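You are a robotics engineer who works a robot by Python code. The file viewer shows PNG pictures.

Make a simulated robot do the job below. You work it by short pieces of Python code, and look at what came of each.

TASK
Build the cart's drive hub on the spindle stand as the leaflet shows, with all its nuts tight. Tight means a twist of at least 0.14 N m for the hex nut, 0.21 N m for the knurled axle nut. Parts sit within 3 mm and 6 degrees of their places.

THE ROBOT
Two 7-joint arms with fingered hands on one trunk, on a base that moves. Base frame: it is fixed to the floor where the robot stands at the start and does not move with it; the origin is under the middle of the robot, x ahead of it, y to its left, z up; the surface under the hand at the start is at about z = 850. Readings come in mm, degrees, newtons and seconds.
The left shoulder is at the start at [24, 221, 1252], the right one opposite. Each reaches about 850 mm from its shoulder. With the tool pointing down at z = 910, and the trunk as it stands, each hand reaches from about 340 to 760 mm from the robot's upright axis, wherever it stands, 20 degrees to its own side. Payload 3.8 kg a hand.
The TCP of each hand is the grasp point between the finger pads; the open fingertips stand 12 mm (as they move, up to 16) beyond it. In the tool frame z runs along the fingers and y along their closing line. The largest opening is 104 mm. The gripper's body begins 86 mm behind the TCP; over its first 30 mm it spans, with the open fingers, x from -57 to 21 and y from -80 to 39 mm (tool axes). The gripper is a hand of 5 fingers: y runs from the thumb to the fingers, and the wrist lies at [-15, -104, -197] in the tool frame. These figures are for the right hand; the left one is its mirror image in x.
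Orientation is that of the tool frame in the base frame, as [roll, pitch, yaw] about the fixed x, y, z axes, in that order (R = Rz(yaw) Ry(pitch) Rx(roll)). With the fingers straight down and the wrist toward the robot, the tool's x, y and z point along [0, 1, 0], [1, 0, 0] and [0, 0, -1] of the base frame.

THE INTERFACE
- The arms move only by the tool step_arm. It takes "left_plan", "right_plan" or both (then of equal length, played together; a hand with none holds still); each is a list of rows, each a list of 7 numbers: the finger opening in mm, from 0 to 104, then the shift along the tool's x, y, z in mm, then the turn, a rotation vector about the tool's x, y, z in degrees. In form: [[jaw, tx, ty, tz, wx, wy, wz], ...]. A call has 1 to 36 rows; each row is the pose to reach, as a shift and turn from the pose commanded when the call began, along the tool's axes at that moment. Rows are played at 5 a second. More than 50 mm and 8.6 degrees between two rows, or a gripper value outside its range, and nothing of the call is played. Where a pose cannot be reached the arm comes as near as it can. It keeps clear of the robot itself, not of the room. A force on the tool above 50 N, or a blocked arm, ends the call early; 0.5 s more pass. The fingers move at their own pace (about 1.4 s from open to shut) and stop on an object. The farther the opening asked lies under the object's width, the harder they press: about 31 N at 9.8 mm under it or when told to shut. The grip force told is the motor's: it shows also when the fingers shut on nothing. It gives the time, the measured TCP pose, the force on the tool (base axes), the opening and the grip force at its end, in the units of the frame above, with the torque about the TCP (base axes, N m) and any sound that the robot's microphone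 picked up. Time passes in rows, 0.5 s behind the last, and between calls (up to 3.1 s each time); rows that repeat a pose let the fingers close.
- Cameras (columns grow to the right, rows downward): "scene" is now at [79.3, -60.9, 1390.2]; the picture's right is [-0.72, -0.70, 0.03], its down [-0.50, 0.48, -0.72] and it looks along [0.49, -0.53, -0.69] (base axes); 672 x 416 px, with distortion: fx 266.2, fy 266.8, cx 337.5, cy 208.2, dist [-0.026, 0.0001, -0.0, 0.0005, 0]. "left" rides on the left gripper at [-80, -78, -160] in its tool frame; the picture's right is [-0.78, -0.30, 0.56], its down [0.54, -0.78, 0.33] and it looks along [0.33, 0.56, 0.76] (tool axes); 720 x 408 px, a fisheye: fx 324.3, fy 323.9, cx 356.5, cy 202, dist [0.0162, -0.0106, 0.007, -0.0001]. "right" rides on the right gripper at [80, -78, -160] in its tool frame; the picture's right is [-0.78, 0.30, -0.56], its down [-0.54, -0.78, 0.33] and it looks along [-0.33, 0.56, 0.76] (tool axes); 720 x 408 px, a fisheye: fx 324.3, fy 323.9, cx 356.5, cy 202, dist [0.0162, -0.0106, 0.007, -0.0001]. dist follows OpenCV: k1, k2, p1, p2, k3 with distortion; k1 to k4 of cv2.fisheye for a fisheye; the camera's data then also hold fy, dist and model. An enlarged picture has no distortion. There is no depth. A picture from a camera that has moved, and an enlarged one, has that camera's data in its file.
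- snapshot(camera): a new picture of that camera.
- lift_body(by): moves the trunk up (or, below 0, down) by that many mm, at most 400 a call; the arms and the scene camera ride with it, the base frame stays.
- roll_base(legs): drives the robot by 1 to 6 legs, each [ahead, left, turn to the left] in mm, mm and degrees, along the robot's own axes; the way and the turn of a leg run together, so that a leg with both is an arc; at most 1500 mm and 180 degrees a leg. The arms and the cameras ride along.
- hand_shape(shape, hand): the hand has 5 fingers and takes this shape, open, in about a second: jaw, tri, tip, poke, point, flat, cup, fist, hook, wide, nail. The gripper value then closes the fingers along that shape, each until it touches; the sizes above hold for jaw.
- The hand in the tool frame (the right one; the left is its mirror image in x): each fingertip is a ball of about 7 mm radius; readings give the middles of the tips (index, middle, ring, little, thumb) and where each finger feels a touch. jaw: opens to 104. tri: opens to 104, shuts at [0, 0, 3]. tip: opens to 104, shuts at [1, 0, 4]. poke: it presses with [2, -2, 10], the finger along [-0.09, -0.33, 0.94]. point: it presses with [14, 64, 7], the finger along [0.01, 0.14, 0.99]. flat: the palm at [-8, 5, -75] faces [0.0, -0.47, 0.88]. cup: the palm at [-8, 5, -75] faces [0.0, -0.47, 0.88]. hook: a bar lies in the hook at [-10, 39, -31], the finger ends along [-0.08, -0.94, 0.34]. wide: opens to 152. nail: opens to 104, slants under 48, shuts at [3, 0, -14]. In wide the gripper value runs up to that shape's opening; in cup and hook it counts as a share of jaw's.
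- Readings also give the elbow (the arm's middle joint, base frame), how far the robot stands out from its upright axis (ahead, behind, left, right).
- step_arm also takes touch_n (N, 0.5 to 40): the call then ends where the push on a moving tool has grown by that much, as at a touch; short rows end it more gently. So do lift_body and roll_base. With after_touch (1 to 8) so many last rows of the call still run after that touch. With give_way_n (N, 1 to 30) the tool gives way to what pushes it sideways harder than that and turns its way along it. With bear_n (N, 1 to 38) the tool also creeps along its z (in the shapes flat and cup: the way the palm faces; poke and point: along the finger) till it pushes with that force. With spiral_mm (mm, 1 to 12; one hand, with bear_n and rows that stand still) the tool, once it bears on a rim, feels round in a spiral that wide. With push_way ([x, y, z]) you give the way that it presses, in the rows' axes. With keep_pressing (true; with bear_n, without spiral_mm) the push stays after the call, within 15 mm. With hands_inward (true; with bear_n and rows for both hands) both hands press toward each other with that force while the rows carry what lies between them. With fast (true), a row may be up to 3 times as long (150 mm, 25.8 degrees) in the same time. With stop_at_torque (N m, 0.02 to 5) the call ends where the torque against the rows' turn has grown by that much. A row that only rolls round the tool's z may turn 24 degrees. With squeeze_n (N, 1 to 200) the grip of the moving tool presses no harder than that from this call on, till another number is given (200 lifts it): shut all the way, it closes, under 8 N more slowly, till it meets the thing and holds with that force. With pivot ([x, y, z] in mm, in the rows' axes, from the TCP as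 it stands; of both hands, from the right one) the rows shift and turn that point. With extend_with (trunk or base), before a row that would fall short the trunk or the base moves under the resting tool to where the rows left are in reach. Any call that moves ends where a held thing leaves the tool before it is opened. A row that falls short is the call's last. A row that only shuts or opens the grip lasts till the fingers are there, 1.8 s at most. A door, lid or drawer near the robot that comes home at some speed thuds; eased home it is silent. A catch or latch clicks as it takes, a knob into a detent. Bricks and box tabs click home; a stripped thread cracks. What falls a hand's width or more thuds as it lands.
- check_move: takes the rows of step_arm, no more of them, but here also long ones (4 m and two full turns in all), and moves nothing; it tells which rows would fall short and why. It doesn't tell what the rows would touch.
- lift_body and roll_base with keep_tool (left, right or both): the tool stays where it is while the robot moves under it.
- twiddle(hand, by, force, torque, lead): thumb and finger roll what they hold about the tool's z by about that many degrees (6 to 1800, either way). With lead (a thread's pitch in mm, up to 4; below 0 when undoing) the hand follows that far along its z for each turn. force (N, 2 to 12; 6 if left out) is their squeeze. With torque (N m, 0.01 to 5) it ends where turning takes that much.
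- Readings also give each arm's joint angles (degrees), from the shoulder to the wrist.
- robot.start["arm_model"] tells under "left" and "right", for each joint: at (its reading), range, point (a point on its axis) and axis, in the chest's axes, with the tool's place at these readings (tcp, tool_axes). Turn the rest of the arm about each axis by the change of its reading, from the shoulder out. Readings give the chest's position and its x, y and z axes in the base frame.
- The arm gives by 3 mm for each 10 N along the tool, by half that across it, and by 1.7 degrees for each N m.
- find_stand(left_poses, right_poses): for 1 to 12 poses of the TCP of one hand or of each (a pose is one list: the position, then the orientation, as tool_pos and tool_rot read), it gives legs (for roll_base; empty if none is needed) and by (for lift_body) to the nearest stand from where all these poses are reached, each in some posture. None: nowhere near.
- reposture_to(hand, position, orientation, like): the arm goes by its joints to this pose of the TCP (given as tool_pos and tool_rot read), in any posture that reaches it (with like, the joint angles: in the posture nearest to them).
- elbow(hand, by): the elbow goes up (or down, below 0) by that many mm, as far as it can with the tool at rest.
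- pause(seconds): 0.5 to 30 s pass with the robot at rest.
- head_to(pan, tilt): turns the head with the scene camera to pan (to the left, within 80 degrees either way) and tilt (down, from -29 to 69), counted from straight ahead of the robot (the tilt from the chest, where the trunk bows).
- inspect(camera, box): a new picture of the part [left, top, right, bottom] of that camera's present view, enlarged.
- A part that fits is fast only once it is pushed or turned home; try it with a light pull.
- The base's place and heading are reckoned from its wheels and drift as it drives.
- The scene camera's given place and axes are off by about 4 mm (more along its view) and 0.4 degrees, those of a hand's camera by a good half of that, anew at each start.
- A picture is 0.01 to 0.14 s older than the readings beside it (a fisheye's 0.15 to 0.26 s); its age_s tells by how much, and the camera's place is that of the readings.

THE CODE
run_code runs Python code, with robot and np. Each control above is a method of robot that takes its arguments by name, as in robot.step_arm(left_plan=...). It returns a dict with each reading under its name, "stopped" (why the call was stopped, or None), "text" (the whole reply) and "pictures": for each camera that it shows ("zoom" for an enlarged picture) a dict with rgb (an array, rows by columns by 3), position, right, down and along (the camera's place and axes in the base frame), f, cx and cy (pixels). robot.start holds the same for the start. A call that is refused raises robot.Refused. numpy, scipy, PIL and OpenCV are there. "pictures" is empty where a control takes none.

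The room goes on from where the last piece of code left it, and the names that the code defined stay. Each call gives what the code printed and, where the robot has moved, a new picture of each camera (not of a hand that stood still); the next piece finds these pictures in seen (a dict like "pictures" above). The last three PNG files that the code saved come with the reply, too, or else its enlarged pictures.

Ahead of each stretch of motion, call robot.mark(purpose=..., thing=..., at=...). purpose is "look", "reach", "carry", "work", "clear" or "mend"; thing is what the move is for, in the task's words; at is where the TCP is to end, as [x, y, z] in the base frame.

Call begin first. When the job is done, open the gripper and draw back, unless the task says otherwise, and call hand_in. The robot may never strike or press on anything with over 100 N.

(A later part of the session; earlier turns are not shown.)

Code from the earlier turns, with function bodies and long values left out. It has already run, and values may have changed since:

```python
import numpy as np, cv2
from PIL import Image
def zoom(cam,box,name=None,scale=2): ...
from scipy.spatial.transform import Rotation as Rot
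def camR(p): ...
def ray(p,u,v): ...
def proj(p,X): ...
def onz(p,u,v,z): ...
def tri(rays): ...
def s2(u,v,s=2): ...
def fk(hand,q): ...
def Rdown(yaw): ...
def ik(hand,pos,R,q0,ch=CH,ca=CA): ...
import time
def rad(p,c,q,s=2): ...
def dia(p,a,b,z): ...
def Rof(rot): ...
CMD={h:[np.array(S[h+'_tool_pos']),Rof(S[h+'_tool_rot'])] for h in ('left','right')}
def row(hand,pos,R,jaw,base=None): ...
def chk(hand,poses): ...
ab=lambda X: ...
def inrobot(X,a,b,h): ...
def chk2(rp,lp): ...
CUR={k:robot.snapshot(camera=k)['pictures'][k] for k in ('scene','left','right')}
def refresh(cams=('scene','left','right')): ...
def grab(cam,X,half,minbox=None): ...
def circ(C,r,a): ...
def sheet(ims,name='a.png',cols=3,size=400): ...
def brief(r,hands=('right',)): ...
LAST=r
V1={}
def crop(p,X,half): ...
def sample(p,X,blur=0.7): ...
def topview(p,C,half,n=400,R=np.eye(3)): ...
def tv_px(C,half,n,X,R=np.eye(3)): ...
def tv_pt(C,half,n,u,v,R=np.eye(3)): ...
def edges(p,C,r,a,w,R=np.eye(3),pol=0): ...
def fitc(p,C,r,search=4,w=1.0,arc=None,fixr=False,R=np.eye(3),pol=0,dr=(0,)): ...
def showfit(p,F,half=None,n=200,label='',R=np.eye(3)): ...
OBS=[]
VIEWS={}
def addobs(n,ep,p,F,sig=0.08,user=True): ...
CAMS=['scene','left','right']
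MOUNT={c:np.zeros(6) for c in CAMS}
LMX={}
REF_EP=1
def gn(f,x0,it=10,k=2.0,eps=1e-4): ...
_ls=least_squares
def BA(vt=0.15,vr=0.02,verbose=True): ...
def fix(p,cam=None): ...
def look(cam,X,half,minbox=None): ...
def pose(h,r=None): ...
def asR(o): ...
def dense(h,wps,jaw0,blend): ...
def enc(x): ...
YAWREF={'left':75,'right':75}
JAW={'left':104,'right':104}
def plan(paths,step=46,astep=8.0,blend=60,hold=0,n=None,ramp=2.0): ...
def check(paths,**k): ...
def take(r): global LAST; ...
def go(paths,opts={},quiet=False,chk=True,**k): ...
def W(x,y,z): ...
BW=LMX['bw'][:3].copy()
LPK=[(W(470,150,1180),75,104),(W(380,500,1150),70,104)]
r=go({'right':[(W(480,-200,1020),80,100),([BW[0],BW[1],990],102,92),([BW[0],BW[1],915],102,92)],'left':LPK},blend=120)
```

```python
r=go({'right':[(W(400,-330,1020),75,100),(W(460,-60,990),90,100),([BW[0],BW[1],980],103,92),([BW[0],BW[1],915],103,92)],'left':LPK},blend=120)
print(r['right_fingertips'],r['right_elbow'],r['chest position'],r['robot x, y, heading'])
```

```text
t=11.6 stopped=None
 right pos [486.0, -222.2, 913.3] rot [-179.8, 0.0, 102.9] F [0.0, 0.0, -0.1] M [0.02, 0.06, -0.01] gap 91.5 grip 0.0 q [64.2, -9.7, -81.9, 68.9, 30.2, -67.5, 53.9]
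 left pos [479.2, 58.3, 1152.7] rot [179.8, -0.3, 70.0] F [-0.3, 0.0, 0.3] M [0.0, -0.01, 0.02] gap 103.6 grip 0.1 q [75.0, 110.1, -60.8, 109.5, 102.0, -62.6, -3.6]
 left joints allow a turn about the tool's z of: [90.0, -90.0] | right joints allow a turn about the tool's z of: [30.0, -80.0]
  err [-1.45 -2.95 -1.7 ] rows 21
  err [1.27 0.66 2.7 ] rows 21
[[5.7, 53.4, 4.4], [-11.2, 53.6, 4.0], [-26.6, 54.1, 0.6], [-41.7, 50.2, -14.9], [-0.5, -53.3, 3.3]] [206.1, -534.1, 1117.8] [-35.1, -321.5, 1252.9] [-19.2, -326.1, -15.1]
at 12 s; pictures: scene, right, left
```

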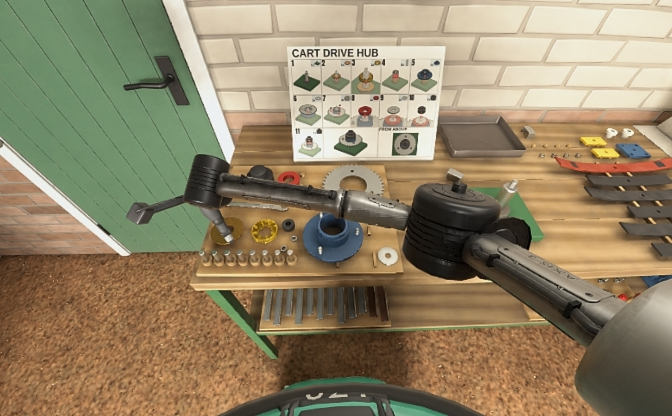

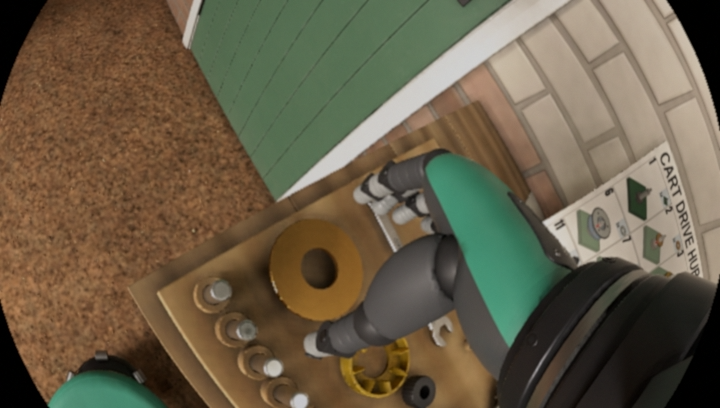

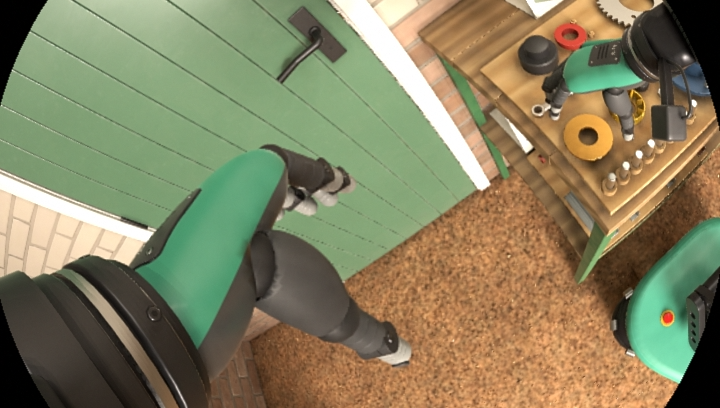

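```python
POL={'sh1':1,'sh2':1,'sh3':1,'knurl':1,'washer':1}
def collect(spec,ep=None,search=4,minin=0.7,show=True):
    ep=REF_EP if ep is None else ep; ims=[]
    for cam,ns in spec.items():
        for n in ns:
            L=LMX[n]; p=look(cam,L[:3],L[3]+12)
            F=fitc(p,L[:3],L[3],search=search,pol=POL.get(n,0),dr=(-.3,0,.3)) if p else None
            if F is None: print(cam,n,'none'); continue
            good=F['inl']>=minin and abs(F['r']-L[3])<0.6
            print(cam,n,'d',(F['C']-L[:3])[:2],'dr %.2f inl %.2f'%(F['r']-L[3],F['inl']),'' if good else 'REJECT')
            if good: addobs(n,ep,p,F,sig=0.25 if n=='collar' else (0.08 if F['inl']>0.8 else 0.2),user=n!='collar' and F['inl']>0.8)
            ims.append(showfit(p,F,label=n+' '+cam))
    return ims
def tips(h,r=None):
    r=r or LAST; p,R=pose(h,r); return p+np.array(r[h+'_fingertips'])@R.T
def drawballs(p,Xs,r=7,im=None,col=(0,255,0)):
    im=p['rgb'].copy() if im is None else im
    for X in Xs:
        d=X-p['position']; d/=np.linalg.norm(d); e1=np.cross(d,[0.1,0.2,1]); e1/=np.linalg.norm(e1); e2=np.cross(d,e1); a=np.linspace(0,2*np.pi,40)[:,None]
        for q in proj(p,X+r*(np.cos(a)*e1+np.sin(a)*e2)): cv2.circle(im,(int(round(q[0])),int(round(q[1]))),1,col,-1)
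    return im
refresh()
ims=collect({'right':['bw','knurl'],'left':['bw','red'],'scene':['hub','washer','tip','sh1']})
s,ix=BA()
T=tips('right'); ims2=[]
for cam in ('right','left'):
    for i in (0,4):
        p=look(cam,T[i],15,minbox=30); im=drawballs(p,T[[i]]); uv=proj(p,T[i])[0].astype(int); h=int(16*np.linalg.norm(proj(p,T[i]+camR(p)[:,0])[0]-proj(p,T[i])[0]))
        ims2.append(im[max(0,uv[1]-h):uv[1]+h,max(0,uv[0]-h):uv[0]+h])
sheet(ims,'a.png',8,150); sheet(ims2,'b.png',4,320)
```

```text
right bw d [ 1.06 -2.52] dr 0.15 inl 0.97 
right knurl d [ 1.11 -3.97] dr 0.12 inl 1.00 
left bw d [ 0.99 -2.66] dr 0.00 inl 0.98 
left red d [ 1.34 -2.63] dr 0.02 inl 0.92 
scene hub d [0.06 0.26] dr -0.04 inl 0.87 
scene washer d [0.09 0.02] dr 0.04 inl 0.99 
scene tip d [0.14 0.18] dr -0.02 inl 0.91 
scene sh1 d [0.16 0.18] dr 0.04 inl 0.97 
cost 30.1 obs 66 rms mm 0.081 worst [('collar', ('scene', 1), 0.3, 0.25), ('hub', ('right', 1), 0.19, -0.15), ('hub', ('scene', 0), 0.17, -0.04), ('red', ('right', 1), 0.16, -0.1)]
scene [-2.2   1.33  0.15 -0.09  0.18  0.11] +- [0.56 1.11 1.14 0.05 0.04 0.03]
left [ 2.59  0.28 -3.67 -0.44 -0.06  0.05] +- [1.02 0.69 1.12 0.04 0.04 0.04]
right [-0.23  0.55 -5.24 -0.13 -0.15  0.1 ] +- [0.83 0.78 1.18 0.05 0.04 0.03]
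ep 0 [-1.69  0.15  0.47 -0.02 -0.01  0.45]
('scene', 1) [-0.02  0.01 -0.05 -0.   -0.   -0.  ]
('left', 1) [ 0.    0.01 -0.13  0.02  0.   -0.  ]
('right', 1) [ 0.03  0.03  0.14  0.   -0.01  0.05]
('right', 1) [ 0.04 -0.01 -0.06  0.01 -0.   -0.01]
('left', 1) [-0.04 -0.01 -0.   -0.    0.01 -0.02]
('scene', 1) [-0.01 -0.03  0.01 -0.   -0.   -0.01]
bw [ 485.85 -220.54  871.52   15.4 ] +- [0.51 0.5  1.45]
collar [ 341.57 -850.24  886.89   29.78] +- [0.62 0.6  1.55]
hub [ 394.56 -448.97  915.65   27.81] +- [0.52 0.49 1.46]
knurl [ 458.44 -358.84  873.47    6.31] +- [0.52 0.51 1.45]
red [ 606.1  -390.12  872.01   15.71] +- [0.56 0.53 1.47]
sh1 [ 582.93 -564.63  870.8     4.64] +- [0.59 0.54 1.49]
sh2 [ 519.68 -495.64  870.97    4.65] +- [0.56 0.52 1.47]
sh3 [ 491.56 -584.85  870.95    4.66] +- [0.57 0.52 1.48]
sprk [ 531.38 -548.35  870.91   36.6 ] +- [0.57 0.53 1.48]
tip [ 342.02 -850.48  974.64    4.97] +- [0.58 0.55 1.5 ]
washer [ 313.6  -549.48  862.64    6.52] +- [0.52 0.5  1.47]
at 12 s; pictures: a.png, b.png
```

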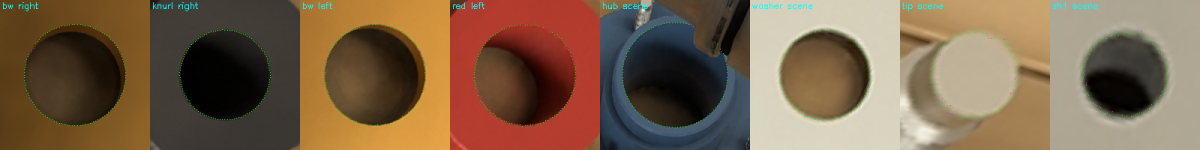

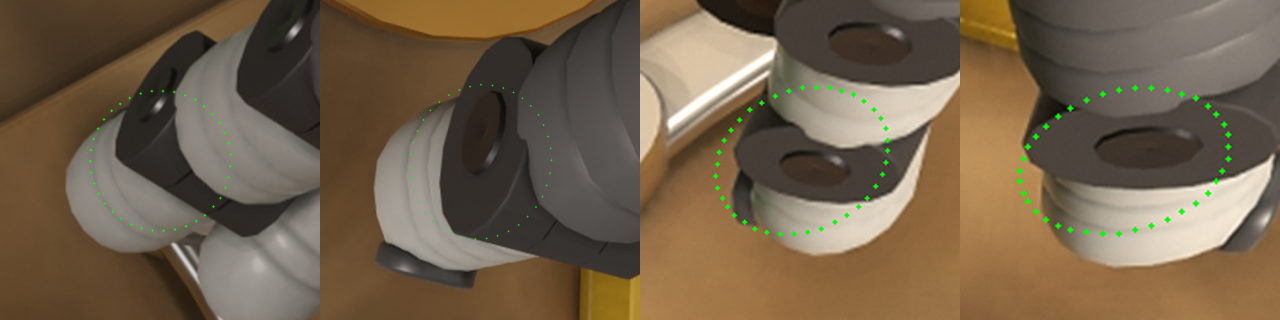

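```python
BW=LMX['bw'][:3].copy(); Rg=Rdown(103); G=BW+2.5*Rg[:,0]
r=go({'right':[([G[0],G[1],895],103,90),([G[0],G[1],880],103,90)]},blend=10,step=20,hold=0)
r=go({'right':[([G[0],G[1],865],103,90)]},step=2,ramp=1,opts=dict(touch_n=2.0))
print(r['text']); print(tips('right'))
```

```text
t=12.7 stopped=None
 right pos [487.6, -216.7, 882.6] rot [179.9, 0.0, 103.0] F [0.8, 0.1, 0.2] M [0.03, 0.01, 0.0] gap 90.5 grip 0.1 q [65.4, -11.1, -88.4, 64.3, 32.0, -61.7, 57.7]
 right joints allow a turn about the tool's z of: [30.0, -70.0]
  err [2.32 1.4  2.6 ] rows 4
t=14.7 stopped=stopped in row 7 (right hand): the force on the tool changed by as much as was asked; the commanded pose now lies on the row's line, as far along as the tool got
 right pos [486.5, -217.0, 874.1] rot [179.8, 0.1, 103.0] F [0.2, 0.4, -0.8] M [0.01, -0.05, 0.02] gap 90.4 grip 0.1 q [64.5, -10.9, -88.8, 64.2, 31.1, -61.0, 58.0]
 right joints allow a turn about the tool's z of: [20.0, -70.0] | stopped in row 7 (right hand): the force on the tool changed by as much as was asked; the commanded pose now lies on the row's line, as far along as the tool got
  err [1.22 1.1  9.1 ] rows 10
time_s: 14.7
left_tool_pos: [479.3, 58.3, 1152.7]
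left_tool_rot: [179.8, -0.3, 70.0]
left_force: [-0.1, -0.2, -0.2]
left_moment: [-0.02, -0.02, 0.01]
left_finger_gap: 103.6
left_grasp_force: 0.1
left_shape: jaw
left_fingertips: [[-6.4, 58.1, 3.7], [11.1, 58.6, 3.7], [27.8, 59.3, 0.1], [42.6, 57.5, -19.0], [-0.5, -58.7, 1.9]]
left_joint angles: [75.0, 110.1, -60.8, 109.5, 102.0, -62.6, -3.6]
left_elbow: [68.1, 173.1, 1289.5]
right_tool_pos: [486.5, -217.0, 874.1]
right_tool_rot: [179.8, 0.1, 103.0]
right_force: [0.2, 0.4, -0.8]
right_moment: [0.01, -0.05, 0.02]
right_finger_gap: 90.4
right_grasp_force: 0.1
right_shape: jaw
right_fingertips: [[5.7, 53.4, 4.4], [-11.4, 52.2, 4.7], [-26.9, 53.4, 0.2], [-42.4, 52.8, -17.1], [0.1, -53.1, 3.6]]
right_joint angles: [64.5, -10.9, -88.8, 64.2, 31.1, -61.0, 58.0]
right_elbow: [205.6, -527.2, 1117.2]
right joints allow a turn about the tool's z of: [20.0, -70.0]
trunk travel left (down, up): [-324.0, 132.0]
robot x, y, heading: [-19.2, -326.0, -15.1]
stands out: [537.0, 349.0, 563.0, 321.0]
chest position: [-35.0, -321.1, 1251.9]
chest axes: [[0.9649, -0.2584, -0.0477], [0.2587, 0.966, -0.0002], [0.0461, -0.0121, 0.9989]]
head pan, tilt: [-3.0, 48.0]
stopped in row 7 (right hand): the force on the tool changed by as much as was asked; the commanded pose now lies on the row's line, as far along as the tool got
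[[ 537.27 -199.44  869.88]
 [ 539.94 -216.37  869.6 ]
 [ 544.58 -231.2   874.13]
 [ 547.42 -246.42  891.46]
 [ 434.75 -228.85  870.31]]
at 15 s; pictures: scene, right
```

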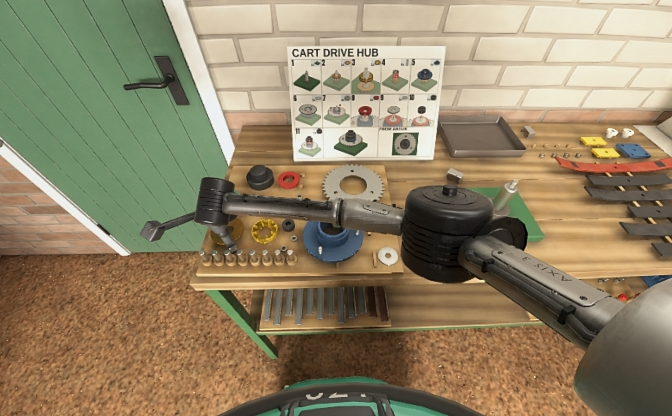

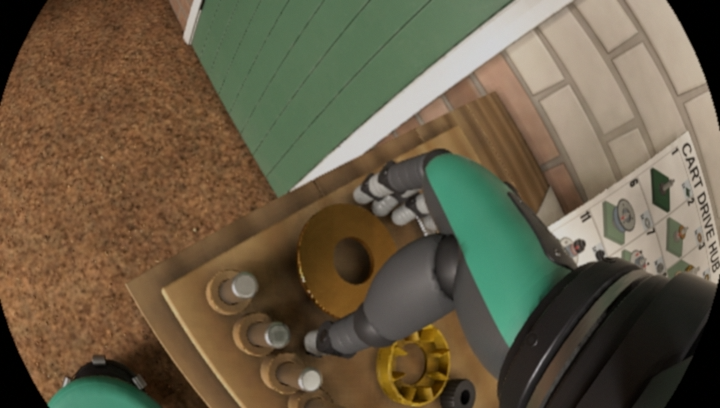

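```python
r=robot.snapshot(camera='right'); print(r['text']); print(CUR['right']['position'],r['pictures']['right']['position'])
refresh()
ims=collect({'right':['bw','knurl'],'left':['bw','red']})
T=tips('right')
p=look('right',BW,70); im=drawballs(p,T[[0,1,2,4]]-[0,0,2.5])
p2=look('left',BW,70); im2=drawballs(p2,T[[0,1,2,4]]-[0,0,2.5])
p3=look('scene',BW,70); im3=drawballs(p3,T[[0,1,2,4]]-[0,0,2.5])
sheet([im,im2,im3[:,128:544]],'a.png',3,560)
```

```text
taken
[ 391.6 -160.  1074.2] [ 391.9 -156.9 1033.6]
right bw d [ 1.76 -0.24] dr 0.04 inl 0.95 
right knurl d [ 1.45 -1.02] dr 0.07 inl 1.00 
left bw d [0.07 0.99] dr -0.03 inl 0.99 
left red d [0.25 1.16] dr -0.02 inl 0.93
at 15 s; pictures: a.png
```

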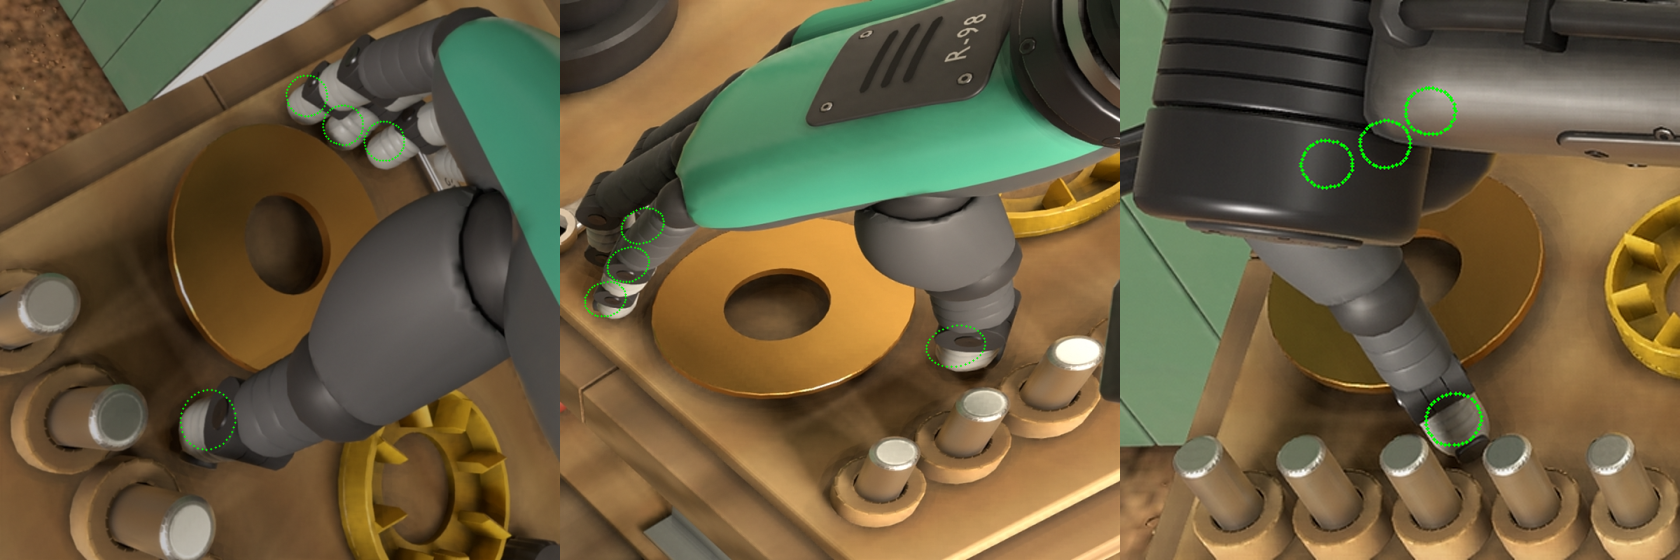

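```python
for o in OBS[-12:]:
    print(o['n'],o['vid'],np.round(o['d'],5)*1000,round(o['dist'],1))
np.set_printoptions(precision=4)
for v in list(VIEWS)[-5:]: print(v,VIEWS[v][0],VIEWS[v][1].T.ravel())
for c in CUR: print(c,CUR[c]['position'],camR(CUR[c]).T.ravel(),CUR[c]['age_s'])
np.set_printoptions(precision=2)
ims=collect({'scene':['hub','washer','tip','sh1']})
s,ix=BA(vt=0.3,vr=0.05)
Image.new('RGB',(8,8)).save('a.png')
```

```text
bw ('right', 1, (np.float64(392.0), np.float64(-160.0), np.float64(1074.0))) [-110.58  203.7   972.77] 239.3
knurl ('right', 1, (np.float64(392.0), np.float64(-160.0), np.float64(1074.0))) [196.37 547.72 813.29] 298.2
bw ('left', 1, (np.float64(377.0), np.float64(9.0), np.float64(1309.0))) [ 646.87 -184.3   739.99] 509.5
red ('left', 1, (np.float64(377.0), np.float64(9.0), np.float64(1309.0))) [ 580.44 -456.47  674.33] 638.7
hub ('scene', 1, (np.float64(75.0), np.float64(-355.0), np.float64(1380.0))) [-18.06  60.58 998.  ] 573.5
washer ('scene', 1, (np.float64(75.0), np.float64(-355.0), np.float64(1380.0))) [183.38 172.14 967.85] 604.5
tip ('scene', 1, (np.float64(75.0), np.float64(-355.0), np.float64(1380.0))) [558.23 -86.7  825.15] 697.5
sh1 ('scene', 1, (np.float64(75.0), np.float64(-355.0), np.float64(1380.0))) [  54.22 -138.28  988.91] 752.3
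bw ('right', 1, (np.float64(392.0), np.float64(-157.0), np.float64(1034.0))) [ -5.88 179.71 983.7 ] 203.8
knurl ('right', 1, (np.float64(392.0), np.float64(-157.0), np.float64(1034.0))) [307.83 553.44 773.92] 271.1
bw ('left', 1, (np.float64(377.0), np.float64(9.0), np.float64(1309.0))) [ 646.45 -182.9   740.71] 506.4
red ('left', 1, (np.float64(377.0), np.float64(9.0), np.float64(1309.0))) [ 580.09 -455.68  675.17] 634.8
('right', 1, (np.float64(126.0), np.float64(-774.0), np.float64(1348.0))) [ 126.2 -774.2 1347.7] [ 0.0853 -0.8265  0.5565 -0.8885 -0.3159 -0.3329  0.4509 -0.466  -0.7613]
('right', 1, (np.float64(392.0), np.float64(-160.0), np.float64(1074.0))) [ 391.6 -160.  1074.2] [ 0.4662 -0.6884  0.5557 -0.6362 -0.6973 -0.3302  0.6148 -0.1996 -0.763 ]
('left', 1, (np.float64(377.0), np.float64(9.0), np.float64(1309.0))) [ 377.2    8.6 1309.2] [-0.5404 -0.6279 -0.56   -0.5476  0.7678 -0.3325  0.6388  0.127  -0.7588]
('scene', 1, (np.float64(75.0), np.float64(-355.0), np.float64(1380.0))) [  75.3 -355.1 1380.1] [-0.3089 -0.9511  0.0027 -0.7365  0.2374 -0.6334  0.6018 -0.1976 -0.7738]
('right', 1, (np.float64(392.0), np.float64(-157.0), np.float64(1034.0))) [ 391.9 -156.9 1033.6] [ 0.4608 -0.6911  0.5569 -0.637  -0.6944 -0.3347  0.618  -0.2006 -0.7602]
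scene [  75.5 -355.1 1379.8] [-0.3089 -0.9511  0.0027 -0.7367  0.2374 -0.6332  0.6016 -0.1976 -0.774 ] 0.116
left [ 377.3    8.6 1309.1] [-0.5405 -0.6278 -0.5601 -0.5475  0.7679 -0.3325  0.6389  0.1269 -0.7588] 0.201
right [ 391.9 -156.9 1033.6] [ 0.4608 -0.6911  0.5569 -0.637  -0.6944 -0.3347  0.618  -0.2006 -0.7602] 0.223
scene hub d [-0.    0.04] dr 0.01 inl 0.57 REJECT
scene washer d [-0.1  -0.06] dr 0.02 inl 0.97 
scene tip d [-0.11  0.04] dr -0.04 inl 0.88 
scene sh1 d [0.01 0.04] dr -0.01 inl 0.94 
cost 52.4 obs 73 rms mm 0.116 worst [('bw', ('left', 1), 0.42, -0.01), ('bw', ('left', 1), 0.41, -0.01), ('red', ('left', 1), 0.41, -0.01), ('red', ('left', 1), 0.36, -0.0)]
scene [-2.57  1.47  0.57  0.01  0.15  0.12] +- [0.74 1.16 1.3  0.08 0.05 0.05]
left [ 2.09 -0.05 -3.48 -0.38 -0.13  0.01] +- [1.09 0.83 1.29 0.06 0.06 0.06]
right [-0.36  0.21 -4.92 -0.03 -0.1   0.11] +- [0.92 0.86 1.36 0.08 0.07 0.05]
ep 0 [-1.64  0.66  0.43 -0.   -0.01  0.45]
('right', 1) [ 0.03  0.06  0.17  0.03 -0.03  0.06]
('right', 1) [ 0.41 -0.03  0.16  0.01 -0.05 -0.03]
('left', 1) [-0.01  0.02 -0.02  0.01  0.   -0.04]
('scene', 1) [-0.03 -0.07  0.02 -0.01 -0.01 -0.01]
('right', 1) [-0.48 -0.09 -0.4   0.    0.05  0.01]
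('scene', 1) [ 0.13  0.05 -0.02 -0.01  0.   -0.  ]
bw [ 487.12 -220.16  871.82   15.4 ] +- [0.85 0.74 1.54]
collar [ 343.07 -850.11  886.94   29.79] +- [1.   0.9  1.67]
hub [ 395.84 -448.67  915.76   27.82] +- [0.84 0.75 1.56]
knurl [ 459.74 -358.5   873.72    6.31] +- [0.86 0.76 1.55]
red [ 607.45 -389.73  872.56   15.71] +- [0.93 0.81 1.58]
sh1 [ 584.37 -564.28  871.33    4.64] +- [0.97 0.83 1.61]
sh2 [ 521.08 -495.31  871.36    4.65] +- [0.92 0.8  1.58]
sh3 [ 492.99 -584.55  871.29    4.66] +- [0.94 0.81 1.59]
sprk [ 532.8  -548.03  871.33   36.61] +- [0.95 0.81 1.59]
tip [ 343.36 -850.36  974.67    4.96] +- [0.93 0.85 1.61]
washer [ 314.99 -549.26  862.6     6.52] +- [0.87 0.77 1.57]
at 15 s; pictures: a.png
```

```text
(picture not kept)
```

```python
rng=np.random.default_rng(0)
def getcmd(h,n=8):
    Q=[];Y=[]
    for i in range(n):
        t=rng.uniform(-1,1,3)*(250 if i%2 else 20); w=np.array([0,0,rng.uniform(-30,30)]) if i%4<2 else rng.uniform(-60,60,3)
        r=robot.check_move(**{h+'_plan':[[50]+t.tolist()+w.tolist()]})
        Q.append((t,Rot.from_rotvec(np.radians(w)).as_matrix())); Y.append(np.array(r[h+' fingertips at the last pose, as now bent (base frame)']))
    p0,R0=pose(h); f0=np.array(LAST[h+'_fingertips'])
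    def f(x):
        R=Rot.from_rotvec(x[3:6]/500).as_matrix()@R0; ft=f0+x[6:].reshape(5,3)
        return np.r_[np.concatenate([(p0+x[:3]+(t+ft@Rw.T)@R.T-y).ravel() for (t,Rw),y in zip(Q,Y)]),x[6:]*1.0]
    s=_ls(f,np.zeros(21)); 
    return p0+s.x[:3],Rot.from_rotvec(s.x[3:6]/500).as_matrix()@R0,np.sqrt(np.mean(s.fun[:-15]**2)),np.abs(s.x[6:]).max()
t0=time.time()
for h in ('right','left'):
    p,R,rms,df=getcmd(h); CMD[h]=[p,R]; print(h,p,Rot.from_matrix(R).as_euler('xyz',degrees=True),'meas-cmd',pose(h)[0]-p,rms,df)
print(time.time()-t0)
Image.new('RGB',(8,8)).save('a.png')
```

```text
right [ 485.9  -216.78  873.16] [179.89  -0.08 103.03] meas-cmd [ 0.6  -0.22  0.94] 0.28413231063089217 0.49390740536242334
left [ 478.62   59.57 1151.57] [179.89  -0.16  69.99] meas-cmd [ 0.68 -1.27  1.13] 0.23556802762825307 0.6643867271904059
5.363878011703491
at 15 s; pictures: scene, a.png
```

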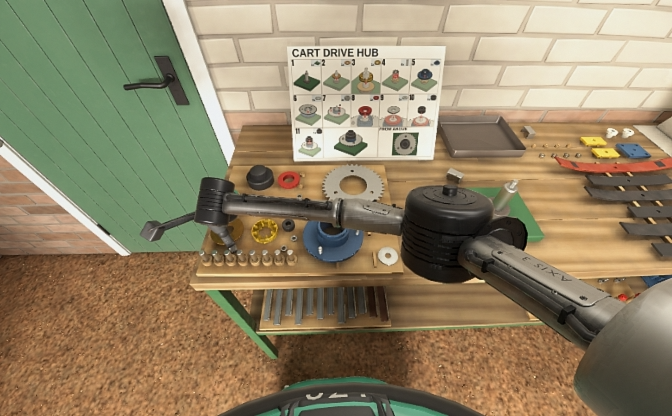

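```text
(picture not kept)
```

```python
def dense_from(h,start):
    pass
_dense=dense
def plan(paths,step=46,astep=8.0,blend=60,hold=0,n=None,ramp=2.0,comp=False,tail=()):
    global LAST
    D={};Sx={};base={}
    for h,w in paths.items():
        base[h]=(pose(h)[0] if comp else CMD[h][0],CMD[h][1])
        sv=LAST; LAST={h+'_tool_pos':base[h][0],h+'_tool_rot':Rot.from_matrix(base[h][1]).as_euler('xyz',degrees=True)}
        try: X=_dense(h,w,JAW[h],blend)
        finally: LAST=sv
        d=np.diff(X,axis=0)
        c=np.maximum.reduce([np.linalg.norm(d[:,:3],axis=1)/step,np.hypot(d[:,3],np.linalg.norm(d[:,4:7],axis=1))/astep,np.abs(d[:,7])/16])+1e-9
        D[h]=X; Sx[h]=np.r_[0,np.cumsum(c)]
    L=max(s[-1] for s in Sx.values()); rp=min(ramp,L); N=n or max(1,int(np.ceil(L+rp-1e-3)))
    t=np.linspace(0,N,2001); v=np.minimum(1,np.minimum(t,N-t)/max(min(rp,N/2),1e-6)); u=np.cumsum(v); u=(u-u[0])/(u[-1]-u[0]); u=np.interp(np.arange(1,N+1),t,u)
    out={};end={}
    for h,X in D.items():
        Y=np.stack([np.interp(u*Sx[h][-1],Sx[h],X[:,k]) for k in range(8)],1)
        rows=[row(h,y[:3],enc(y),np.clip(y[7],0,152),base[h]) for y in Y]
        rows+=[rows[-1]]*hold+[[float(j)]+rows[-1][1:] for j in tail]
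        out[h+'_plan']=rows; end[h]=X[-1].copy(); end[h][7]=rows[-1][0]
    return out,end
def sync(h):
    p,R,rms,df=getcmd(h); CMD[h]=[p,R]
def play(pl,opts={},quiet=False):
    r=robot.step_arm(**pl,**opts); take(r); hs=[k[:-5] for k in pl]
    for h in hs:
        rw=np.array(pl[h+'_plan'][-1]); p,R=CMD[h]; JAW[h]=rw[0]
        CMD[h]=[p+R@rw[1:4],R@Rot.from_rotvec(np.radians(rw[4:7])).as_matrix()]
        if r['stopped'] or 'fell short' in r['text'] or any(k in opts for k in ('bear_n','give_way_n','pivot','extend_with')): sync(h)
    if not quiet:
        brief(r,hs)
        for h in hs: print('  meas-cmd',pose(h)[0]-CMD[h][0],'cmd',CMD[h][0],'rows',len(pl[h+'_plan']))
    return r
def go(paths,opts={},quiet=False,chk=True,**k):
    pl,end=plan(paths,**k)
    if chk:
        c=robot.check_move(**pl)
        if 'every row is in reach' not in c['text']: raise RuntimeError(c['text'])
    r=play(pl,opts,quiet)
    for h in paths:
        YAWREF[h]=end[h][3]
        if not quiet: print('  meas-target',pose(h)[0]-end[h][:3])
    return r
def brief(r,hands=('right',)):
    s='t=%.1f stopped=%s'%(r['time_s'],r['stopped'])
    for h in hands:
        s+='\n %s pos %s rot %s F %s M %s gap %s grip %s q %s'%(h,r[h+'_tool_pos'],r[h+'_tool_rot'],r[h+'_force'],r[h+'_moment'],r[h+'_finger_gap'],r[h+'_grasp_force'],[round(a) for a in r[h+'_joint angles']])
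    known=('time_s','trunk travel','robot x','stands out','chest ','head pan','left joints allow','right joints allow')+tuple(h+'_'+k for h in('left','right') for k in ('tool_','force:','moment:','finger_gap','grasp_force','shape','fingertips','joint angles','elbow'))
    ex=[l for l in r['text'].split('\n') if not l.startswith(known) and l!=r['stopped']]
    if ex: s+='\n '+' | '.join(ex)
    print(s)
r=play({'right_plan':[[84,-0.7,0,-3.2,0,0,0],[67,-0.7,0,-3.2,0,0,0],[67,-0.7,0,-3.2,0,0,0]]},dict(squeeze_n=14))
print(r['right_fingertips'])
```

```text
t=16.3 stopped=None
 right pos [484.5, -217.1, 876.5] rot [179.9, 0.1, 103.0] F [0.9, 0.7, -0.5] M [0.01, 0.0, 0.0] gap 69.2 grip 9.5 q [65, -11, -88, 64, 31, -61, 58]
 left_mean force: [-0.05, -0.34, -0.23] | right_mean force: [0.0, 0.13, 0.27] | right_touch: [[5.2, 38.0, 4.6], [-10.4, 37.6, 3.9], -, -, [-0.9, -35.7, 3.6]]
  meas-cmd [-1.55  0.36  0.14] cmd [ 486.05 -217.46  876.36] rows 3
[[5.6, 42.0, 4.7], [-12.0, 43.6, 3.7], [-26.8, 37.7, 0.1], [-42.6, 39.5, -12.2], [-0.3, -41.2, 3.8]]
at 16 s; pictures: scene, right
```

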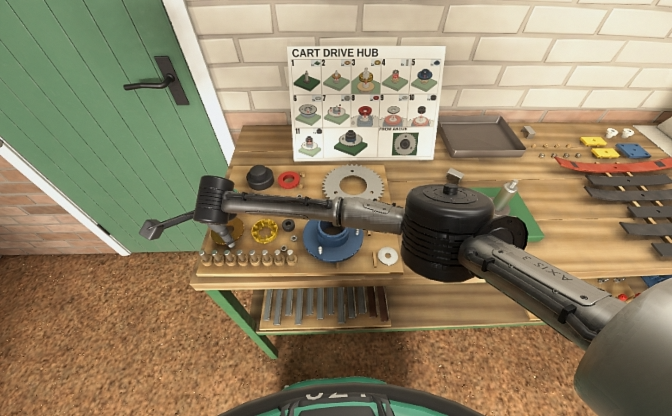

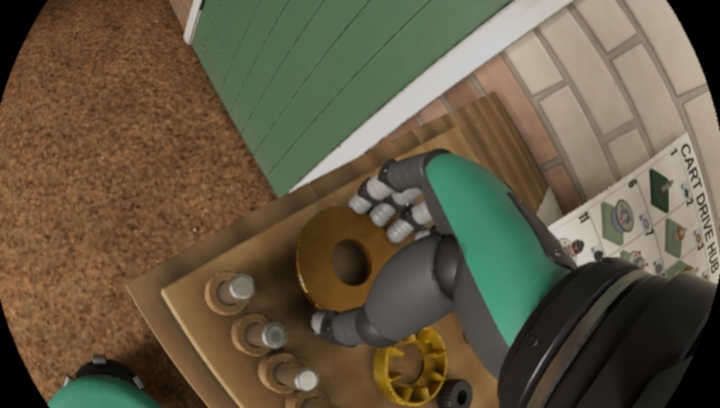

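```python
# pin the height of the camera frame to the touch on the board
for key in [('scene','washer'),('right','washer')]:
    p=fix(V1[key]); L=LMX['washer']; F0=fitc(p,L[:3],6.5,search=2,pol=1); F1=fitc(p,F0['C'],21.6,search=0,w=1.0)
    print(key,F0['C'],F1['C'],F1['r'])
TIP=LMX['tip'][:3]+[0,0,2.5]; Rs=Rdown(75); off=np.array([-2.5,1.3,0]); A=TIP-Rs@off
robot.mark(purpose='carry',thing='bronze thrust washer onto the spindle',at=[A[0],A[1],905])
p=CMD['right'][0]
r=go({'right':[([p[0],p[1],985],103,67),(W(480,-60,1015),88,67),([A[0],A[1],1030],75,67),([A[0],A[1],998],75,67)]},blend=[60,150,25],step=42,ramp=2.5,hold=1)
```

```text
('scene', 'washer') [ 314.97 -549.19  862.6 ] [ 314.91 -549.19  862.6 ] 21.562739994470586
('right', 'washer') [ 314.79 -549.96  862.6 ] [ 314.72 -550.24  862.6 ] 21.73817306387367
t=21.5 stopped=None
 right pos [343.3, -846.5, 999.3] rot [-180.0, 0.3, 74.8] F [-0.3, 0.0, -1.6] M [0.01, 0.0, 0.01] gap 68.9 grip 5.4 q [61, 87, -67, 108, 69, -49, 28]
 right_touch: [[4.3, 37.3, 4.0], [-9.3, 38.4, 4.0], -, -, [-1.2, -35.7, 4.0]]
  meas-cmd [0.55 1.11 1.3 ] cmd [ 342.75 -847.61  998.  ] rows 22
  meas-target [0.55 1.11 1.3 ]
at 22 s; pictures: scene, right
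```

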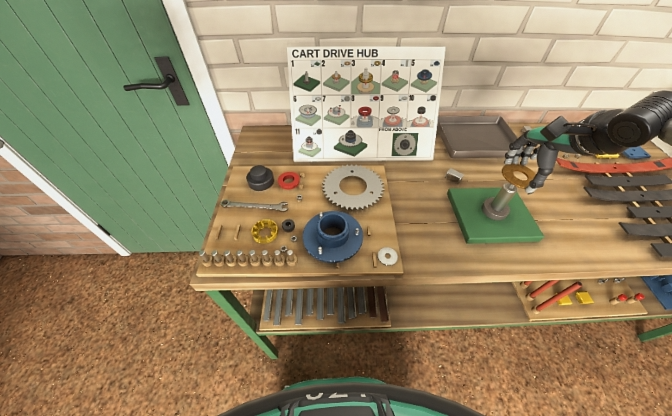

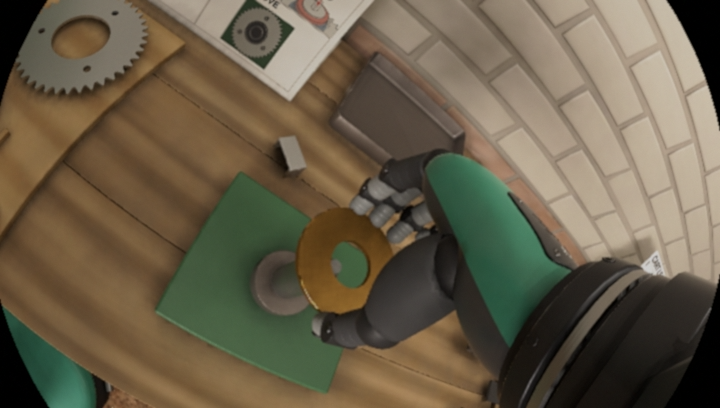

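```python
def Rn(n):
    n=np.array(n,float); n/=np.linalg.norm(n); x=np.array([1.,0,0])-n[0]*n; x/=np.linalg.norm(x); return np.stack([x,np.cross(n,x),n],1)
def fit3(ps,C,rings,n=(0,0,1),tilt=True,search=3,w=0.8,zsig=50,pol=0):
    """rings: list of (radius, height offset, arc or None); joint fit of one coaxial set in several pictures"""
    C=np.array(C,float); n=np.array(n,float); z0=C[2]; Cs=[]
    for p in ps:
        r,dz,arc=rings[0]; F=fitc(p,C+dz*n,r,search=search,R=Rn(n),fixr=True,arc=arc,pol=pol) if search else None; Cs.append(F['C']-dz*n if F else C)
    for it in range(4):
        D=[]
        for p,c in zip(ps,Cs):
            for r,dz,arc in rings:
                a=np.linspace(0,2*np.pi,120,endpoint=False) if arc is None else np.radians(np.linspace(arc[0],arc[1],80))
                E,g=edges(p,c+dz*n,r,a,w if it<2 else w*0.7,Rn(n),pol); D.append((p['position'],E-p['position'],r,dz))
        def f(x,split=False):
            nn=np.array([x[3]/50,x[4]/50,1.]); nn/=np.linalg.norm(nn); out=[]
            for o,d,r,dz in D:
                c=x[:3]+dz*nn; X=o+d*(((c-o)@nn)/(d@nn))[:,None]; out.append(np.linalg.norm(X-c,axis=1)-r)
            return out if split else np.r_[np.concatenate(out),(x[2]-z0)/zsig*0.1,(x[3:]*(0.002 if tilt else 10))]
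        s=_ls(f,np.r_[C,n[:2]/n[2]*50],loss='cauchy',f_scale=0.12); C=s.x[:3]; n=np.array([s.x[3]/50,s.x[4]/50,1.]); n/=np.linalg.norm(n); Cs=[C]*len(ps)
    return C,n,[(round(float(np.mean(np.abs(e)<0.2)),2),len(e)) for e in f(s.x,True)]
def overlay(p,circles,center=None,half=None,size=560):
    im=p['rgb']
    if center is not None:
        uv=proj(p,center)[0]; h=half*p['f']/((np.array(center)-p['position'])@p['along']); sc=size/(2*h)
    else: uv=np.array(im.shape[1::-1])/2; sc=size/max(im.shape); 
    M=np.array([[sc,0,size/2-sc*uv[0]],[0,sc,size/2-sc*uv[1]]]); out=cv2.warpAffine(im,M,(size,size),flags=cv2.INTER_CUBIC)
    for i,c in enumerate(circles):
        C,r=c[:2]; R=Rn(c[2]) if len(c)>2 else np.eye(3); a=np.linspace(0,2*np.pi,48,endpoint=False)[:,None]
        for q in proj(p,np.array(C)+r*(np.cos(a)*R[:,0]+np.sin(a)*R[:,1]))*sc+M[:,2]: cv2.circle(out,(int(round(q[0]*4)),int(round(q[1]*4))),4,[(0,255,0),(255,0,255),(0,255,255),(255,255,0)][i%4],-1,cv2.LINE_AA,2)
    return out
refresh()
ims=collect({'right':['sprk','sh1','sh2','sh3','collar'],'scene':['tip','collar','hub','washer','red','knurl']},minin=0.5)
p,R=pose('right'); Cw=p+R@[-2.5,1.3,4.5]
pr=look('right',Cw,45); ps=look('scene',Cw,45)
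C,n,q=fit3([pr,ps],Cw,[(15.42,0,None)]); print(C,n,q,'tool',R.T@(C-p))
C1,n1,q=fit3([pr],Cw,[(15.42,0,None)]); print(C1,n1,q,'tool',R.T@(C1-p))
tp=LMX['tip'][:3]; print(tp)
sheet([overlay(x,[(C,15.42,n),(C,38,n),(tp,5),(tp-[0,0,22],15)],C-[0,0,15],60) for x in (pr,ps)],cols=2,size=560)
```

```text
right sprk d [-0.25  0.74] dr -0.15 inl 0.82 
right sh1 d [-0.47  0.52] dr 0.01 inl 0.94 
right sh2 d [0.01 0.67] dr -0.05 inl 0.81 
right sh3 d [-0.2   0.85] dr 0.01 inl 1.00 
right collar d [-0.36  2.23] dr -0.35 inl 0.47 REJECT
scene tip d [-4.64  3.34] dr 0.60 inl 0.49 REJECT
scene collar d [ 0.26 -0.05] dr 0.25 inl 0.53 
scene hub d [0.1  0.22] dr 0.01 inl 0.97 
scene washer d [0.04 0.12] dr 0.02 inl 0.97 
scene red d [-0.08  0.07] dr 0.04 inl 0.82 
scene knurl d [0.12 0.19] dr 0.03 inl 0.94 
[ 340.54 -848.46  995.31] [-0.01 -0.05  1.  ] [(0.59, 108), (0.65, 110)] tool [-2.6  -2.15  4.  ]
[ 341.7  -850.12  992.39] [-0.02 -0.04  1.  ] [(0.97, 117)] tool [-3.88 -0.6   6.93]
[ 343.36 -850.36  974.67]
at 22 s; pictures: a.png
```

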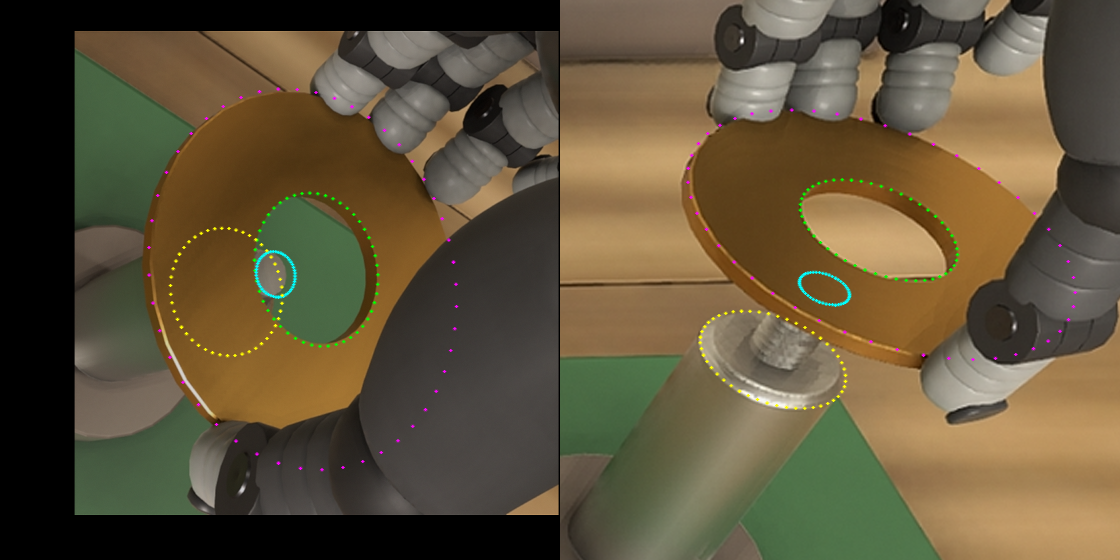

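```python
# one view per rest; hand views get their own play
def addobs(n,ep,p,F,sig=0.08,user=True):
    nom=p.get('nom',p); cam=p['cam']; vid=(cam,ep,round(LAST['time_s'],1))
    VIEWS.setdefault(vid,(np.array(nom['position'],float),camR(nom)))
    c=(F['C']-p['position'])@camR(p)
    OBS.append(dict(n=n,vid=vid,d=c/np.linalg.norm(c),dist=np.linalg.norm(c),r=F['r'],sig=sig,user=user and F['r']>14,C=F['C'].copy()))
# split the left view that was stored twice
lo=[o for o in OBS if o['vid'][0]=='left' and o['vid'][1]==1 and isinstance(o['vid'][2],tuple) and abs(o['vid'][2][0]-377)<1]
VIEWS['left',1,14.7]=VIEWS[lo[0]['vid']]
for o in lo[2:]: o['vid']=('left',1,14.7)
ZPIN=('washer',865.0); VIEWD={}
def BA(vt=0.35,vr=0.05,verbose=True):
    names=sorted({o['n'] for o in OBS}); vids=[v for v in VIEWS if any(o['vid']==v for o in OBS)]; eps=sorted({v[1] for v in vids}-{REF_EP})
    x0=[];ix={}
    def add(k,v): ix[k]=slice(len(x0),len(x0)+len(v)); x0.extend(v)
    for c in CAMS: add(c,MOUNT[c])
    for e in eps: add(('ep',e),[0]*6)
    for v in vids: add(v,[0]*6)
    for n in names:
        o=[o for o in OBS if o['n']==n][-1]; add(('lm',n),list(LMX.get(n,np.r_[o['C'],o['r']])))
    rv=lambda v: Rot.from_rotvec(np.radians(v)).as_matrix()
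    piv=np.array([0,-330,0.]); ar=lambda k:np.arange(ix[k].start,ix[k].stop)
    VP=np.array([VIEWS[v][0] for v in vids]); VR=np.array([VIEWS[v][1] for v in vids])
    im=np.array([ar(v[0]) for v in vids]); iv=np.array([ar(v) for v in vids]); ie=np.array([ar(('ep',v[1])) if v[1]!=REF_EP else [len(x0)]*6 for v in vids])
    ov=np.array([vids.index(o['vid']) for o in OBS]); il=np.array([ar(('lm',o['n'])) for o in OBS])
    D=np.array([o['d'] for o in OBS]); sg=np.array([o['sig'] for o in OBS]); ang=np.array([o['r']/o['dist'] for o in OBS]); sr=np.array([0.06 if o['user'] else 3 for o in OBS])
    pr=np.zeros(len(x0)); mu=np.zeros(len(x0))
    for c in CAMS: pr[ix[c]]=1/(np.array([4,4,8,.4,.4,.4])*(1 if c=='scene' else .6))
    for e in eps: pr[ix['ep',e]]=1/np.array([10,10,.3,.03,.03,1])
    for v in vids: pr[ix[v]]=1/np.array([vt,vt,vt,vr,vr,vr])*(3 if v[0]=='scene' else 1)
    k=ix['lm',ZPIN[0]].start+2; pr[k]=10; mu[k]=ZPIN[1]
    def f(x,full=False):
        x_=np.r_[x,0]; m=x_[im]; d=x_[iv]; e=x_[ie]; Re=rv(e[:,3:])
        p=VP+np.einsum('nij,nj->ni',VR,m[:,:3])+d[:,:3]; R=Re@rv(d[:,3:])@VR@rv(m[:,3:]); p=np.einsum('nij,nj->ni',Re,p-piv)+piv+e[:,:3]
        L=x_[il]; c=np.einsum('ni,nij->nj',L[:,:3]-p[ov],R[ov]); dist=np.linalg.norm(c,axis=1); E=c-D*dist[:,None]; er=ang*dist-L[:,3]
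        if full: return [(o['n'],o['vid'][:2],round(float(np.linalg.norm(a)),2),round(float(b),2)) for o,a,b in zip(OBS,E,er)]
        return np.r_[(E/sg[:,None]).ravel(),er/sr,((x-mu)*pr)[pr>0]]
    s=gn(f,x0)
    sd=np.sqrt(np.diag(np.linalg.pinv(s.jac.T@s.jac)))
    for c in CAMS: MOUNT[c]=s.x[ix[c]]
    for n in names: LMX[n]=s.x[ix['lm',n]]
    for v in vids: VIEWD[v]=s.x[ix[v]]
    per=f(s.x,True)
    print('cost',round(s.cost,1),'obs',len(OBS),'rms mm',np.sqrt(np.mean([a[2]**2 for a in per])).round(3),'worst',sorted(per,key=lambda a:-a[2])[:3])
    if verbose:
        for c in CAMS: print(c,MOUNT[c],'+-',sd[ix[c]])
        for v in [v for v in vids if v[0]=='right'][-6:]: print(v[:2],s.x[ix[v]])
        if verbose>1:
            for n in names: print(n,LMX[n],'+-',sd[ix['lm',n]][:3])
    return s,ix
F=fitc(pr,tp,4.96,search=2,arc=(-150,20),fixr=True,pol=0); print(F['C']-tp,F['inl'])
im0=showfit(pr,F,n=300)
addobs('tip',1,pr,F,sig=0.1)
for o in OBS[-12:]:
    if isinstance(o['vid'][2],tuple) and o['vid'][0]=='right' and abs(o['vid'][2][1]+750)<30 and o['vid'][2][2]<1200: o['vid']=OBS[-1]['vid']
s,ix=BA(verbose=2)
pr=fix(pr); ps=fix(ps); tp=LMX['tip'][:3]
C,n,q=fit3([pr,ps],C+[0,0,1],[(15.42,0,None)],n=n); print(C,n,q,'tool',R.T@(C-p))
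C1,n1,q=fit3([pr],C,[(15.42,0,None),(38,0,(60,170))],n=n); print(C1,n1,q,'tool',R.T@(C1-p))
sheet([im0]+[overlay(x,[(C,15.42,n),(C,38,n),(tp,5),(tp-[0,0,22],15)],C-[0,0,15],45) for x in (pr,ps)],cols=3,size=450)
```

```text
[-0.32  2.27  0.  ] 1.0
cost 38.0 obs 83 rms mm 0.072 worst [('collar', ('scene', 1), 0.23, 0.21), ('collar', ('right', 1), 0.17, -0.21), ('collar', ('scene', 1), 0.16, 0.2)]
scene [-2.8  -0.3  -0.97 -0.01  0.12  0.13] +- [0.64 0.73 0.41 0.06 0.04 0.04]
left [ 0.54 -0.8  -4.92 -0.4  -0.12  0.03] +- [0.57 0.72 0.52 0.05 0.05 0.05]
right [ 0.97 -0.91 -6.72 -0.02 -0.12  0.08] +- [0.59 0.61 0.43 0.06 0.06 0.04]
('right', 0) [ 0.04  0.07 -0.07 -0.03  0.02 -0.06]
('right', 1) [ 0.22  0.41 -0.13  0.05 -0.01  0.03]
('right', 1) [ 0.39  0.07  0.12  0.03 -0.04 -0.04]
('right', 1) [-0.57  0.02 -0.48  0.02  0.04  0.01]
('right', 1) [-0.22 -0.82  0.77 -0.06 -0.    0.06]
bw [ 487.2  -219.67  874.35   15.38] +- [0.63 0.61 0.3 ]
collar [ 343.34 -849.32  889.18   29.81] +- [0.73 0.72 0.42]
hub [ 396.03 -448.08  918.16   27.81] +- [0.62 0.61 0.2 ]
knurl [ 459.87 -357.93  876.2     6.31] +- [0.63 0.62 0.23]
red [ 607.5  -389.15  874.92   15.7 ] +- [0.68 0.66 0.3 ]
sh1 [ 584.49 -563.61  873.58    4.64] +- [0.7  0.68 0.29]
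sh2 [ 521.18 -494.66  873.74    4.64] +- [0.66 0.65 0.23]
sh3 [ 493.12 -583.87  873.6     4.66] +- [0.68 0.65 0.23]
sprk [ 532.89 -547.35  873.67   36.58] +- [0.68 0.66 0.25]
tip [ 343.66 -849.64  976.78    4.97] +- [0.69 0.67 0.29]
washer [ 315.21 -548.62  865.      6.52] +- [0.63 0.61 0.1 ]
[ 341.4  -848.92  996.64] [-0.01 -0.05  1.  ] [(0.78, 118), (0.62, 112)] tool [-2.82 -1.2   2.68]
[ 342.12 -850.14  994.55] [-0.02 -0.04  1.  ] [(0.98, 117), (0.92, 66)] tool [-3.79 -0.19  4.77]
at 22 s; pictures: a.png
```

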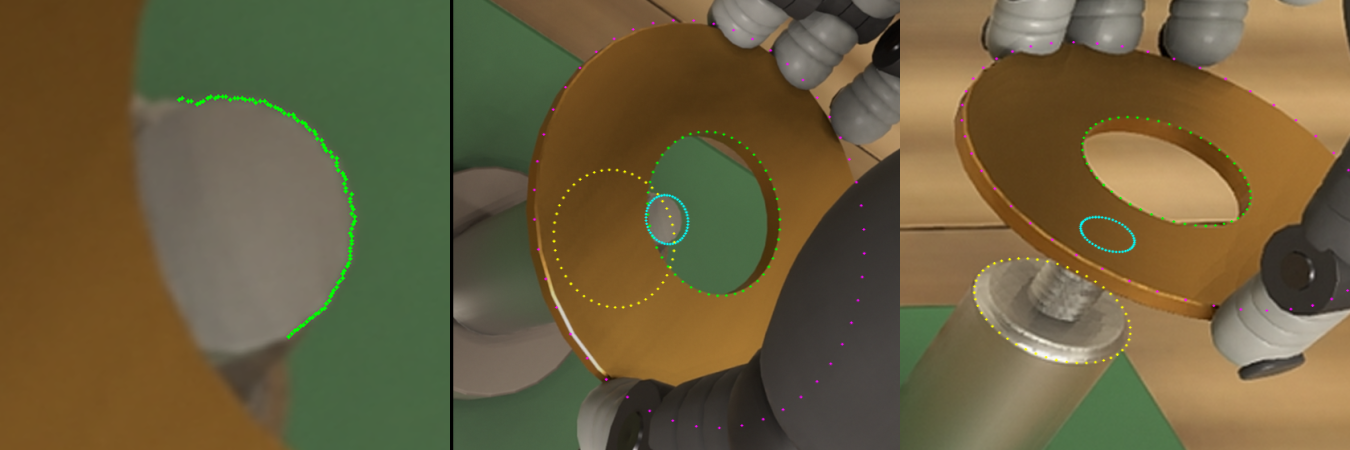

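```python
_fix=fix
def fixv(p):
    q=_fix(p); d=VIEWD.get((q['cam'],REF_EP,round(LAST['time_s'],1)))
    if d is not None:
        q['position']=q['position']+d[:3]; R=Rot.from_rotvec(np.radians(d[3:])).as_matrix()@camR(q); q['right'],q['down'],q['along']=R.T
    return q
C,n,q=fit3([fixv(pr),fixv(ps)],C,[(15.40,0,None)],n=n); print(C,n,q)
AX=(LMX['tip'][:3]*2+LMX['collar'][:3])/3
def level(n): 
    ax=np.cross(n,[0,0,1.]); return Rot.from_rotvec(ax).as_matrix()
p,R=pose('right'); Rl=level(n); d=(AX-(p+Rl@(C-p))); d[2]=0; print(d)
Rt=Rl@CMD['right'][1]
r=go({'right':[(p+d+[0,0,-15],Rt,67),(p+d+[0,0,-32],Rt,67)]},comp=True,step=10,blend=5,hold=1)
refresh(('scene','right'))
p2,R2=pose('right'); Cw=p2+R2@R.T@(C-p)
pr=look('right',Cw,45); ps=look('scene',Cw,45); tp=LMX['tip'][:3]
for x in (pr,ps):
    F=fitc(x,tp,4.96,search=2,fixr=True); F2=fitc(x,Cw,15.4,search=2,fixr=True); print('tip',F['C']-tp,F['inl'],'hole',F2['C'],F2['inl'],'hole-tip',F2['C']-F['C'])
sheet([overlay(x,[(Cw,15.42),(Cw,38),(tp,5),(tp-[0,0,22],15)],Cw,45) for x in (pr,ps)],cols=2,size=500)
```

```text
[ 342.31 -851.3   994.9 ] [-0.02 -0.04  1.  ] [(0.72, 116), (0.62, 112)]
[1.34 1.93 0.  ]
t=23.0 stopped=None
 right pos [345.1, -845.3, 966.2] rot [-179.5, 2.7, 74.9] F [-0.2, -0.4, -1.5] M [0.02, 0.0, -0.01] gap 68.5 grip 4.8 q [59, 84, -68, 107, 62, -48, 32]
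 right_touch: [[4.2, 36.3, 3.5], [-10.1, 37.2, 3.7], -, -, [-1.6, -35.8, 3.7]]
  meas-cmd [1.01 0.38 0.2 ] cmd [ 344.09 -845.68  966.  ] rows 7
  meas-target [ 0.46 -0.73 -1.1 ]
tip [-1.96  0.21  0.  ] 0.9916666666666667 hole [ 343.02 -850.55  962.  ] 0.6083333333333333 hole-tip [  1.32  -1.12 -14.78]
tip [ 0.11 -0.02  0.  ] 0.8666666666666667 hole [ 345.28 -851.09  962.  ] 0.6083333333333333 hole-tip [  1.51  -1.44 -14.78]
at 23 s; pictures: scene, right, a.png
```

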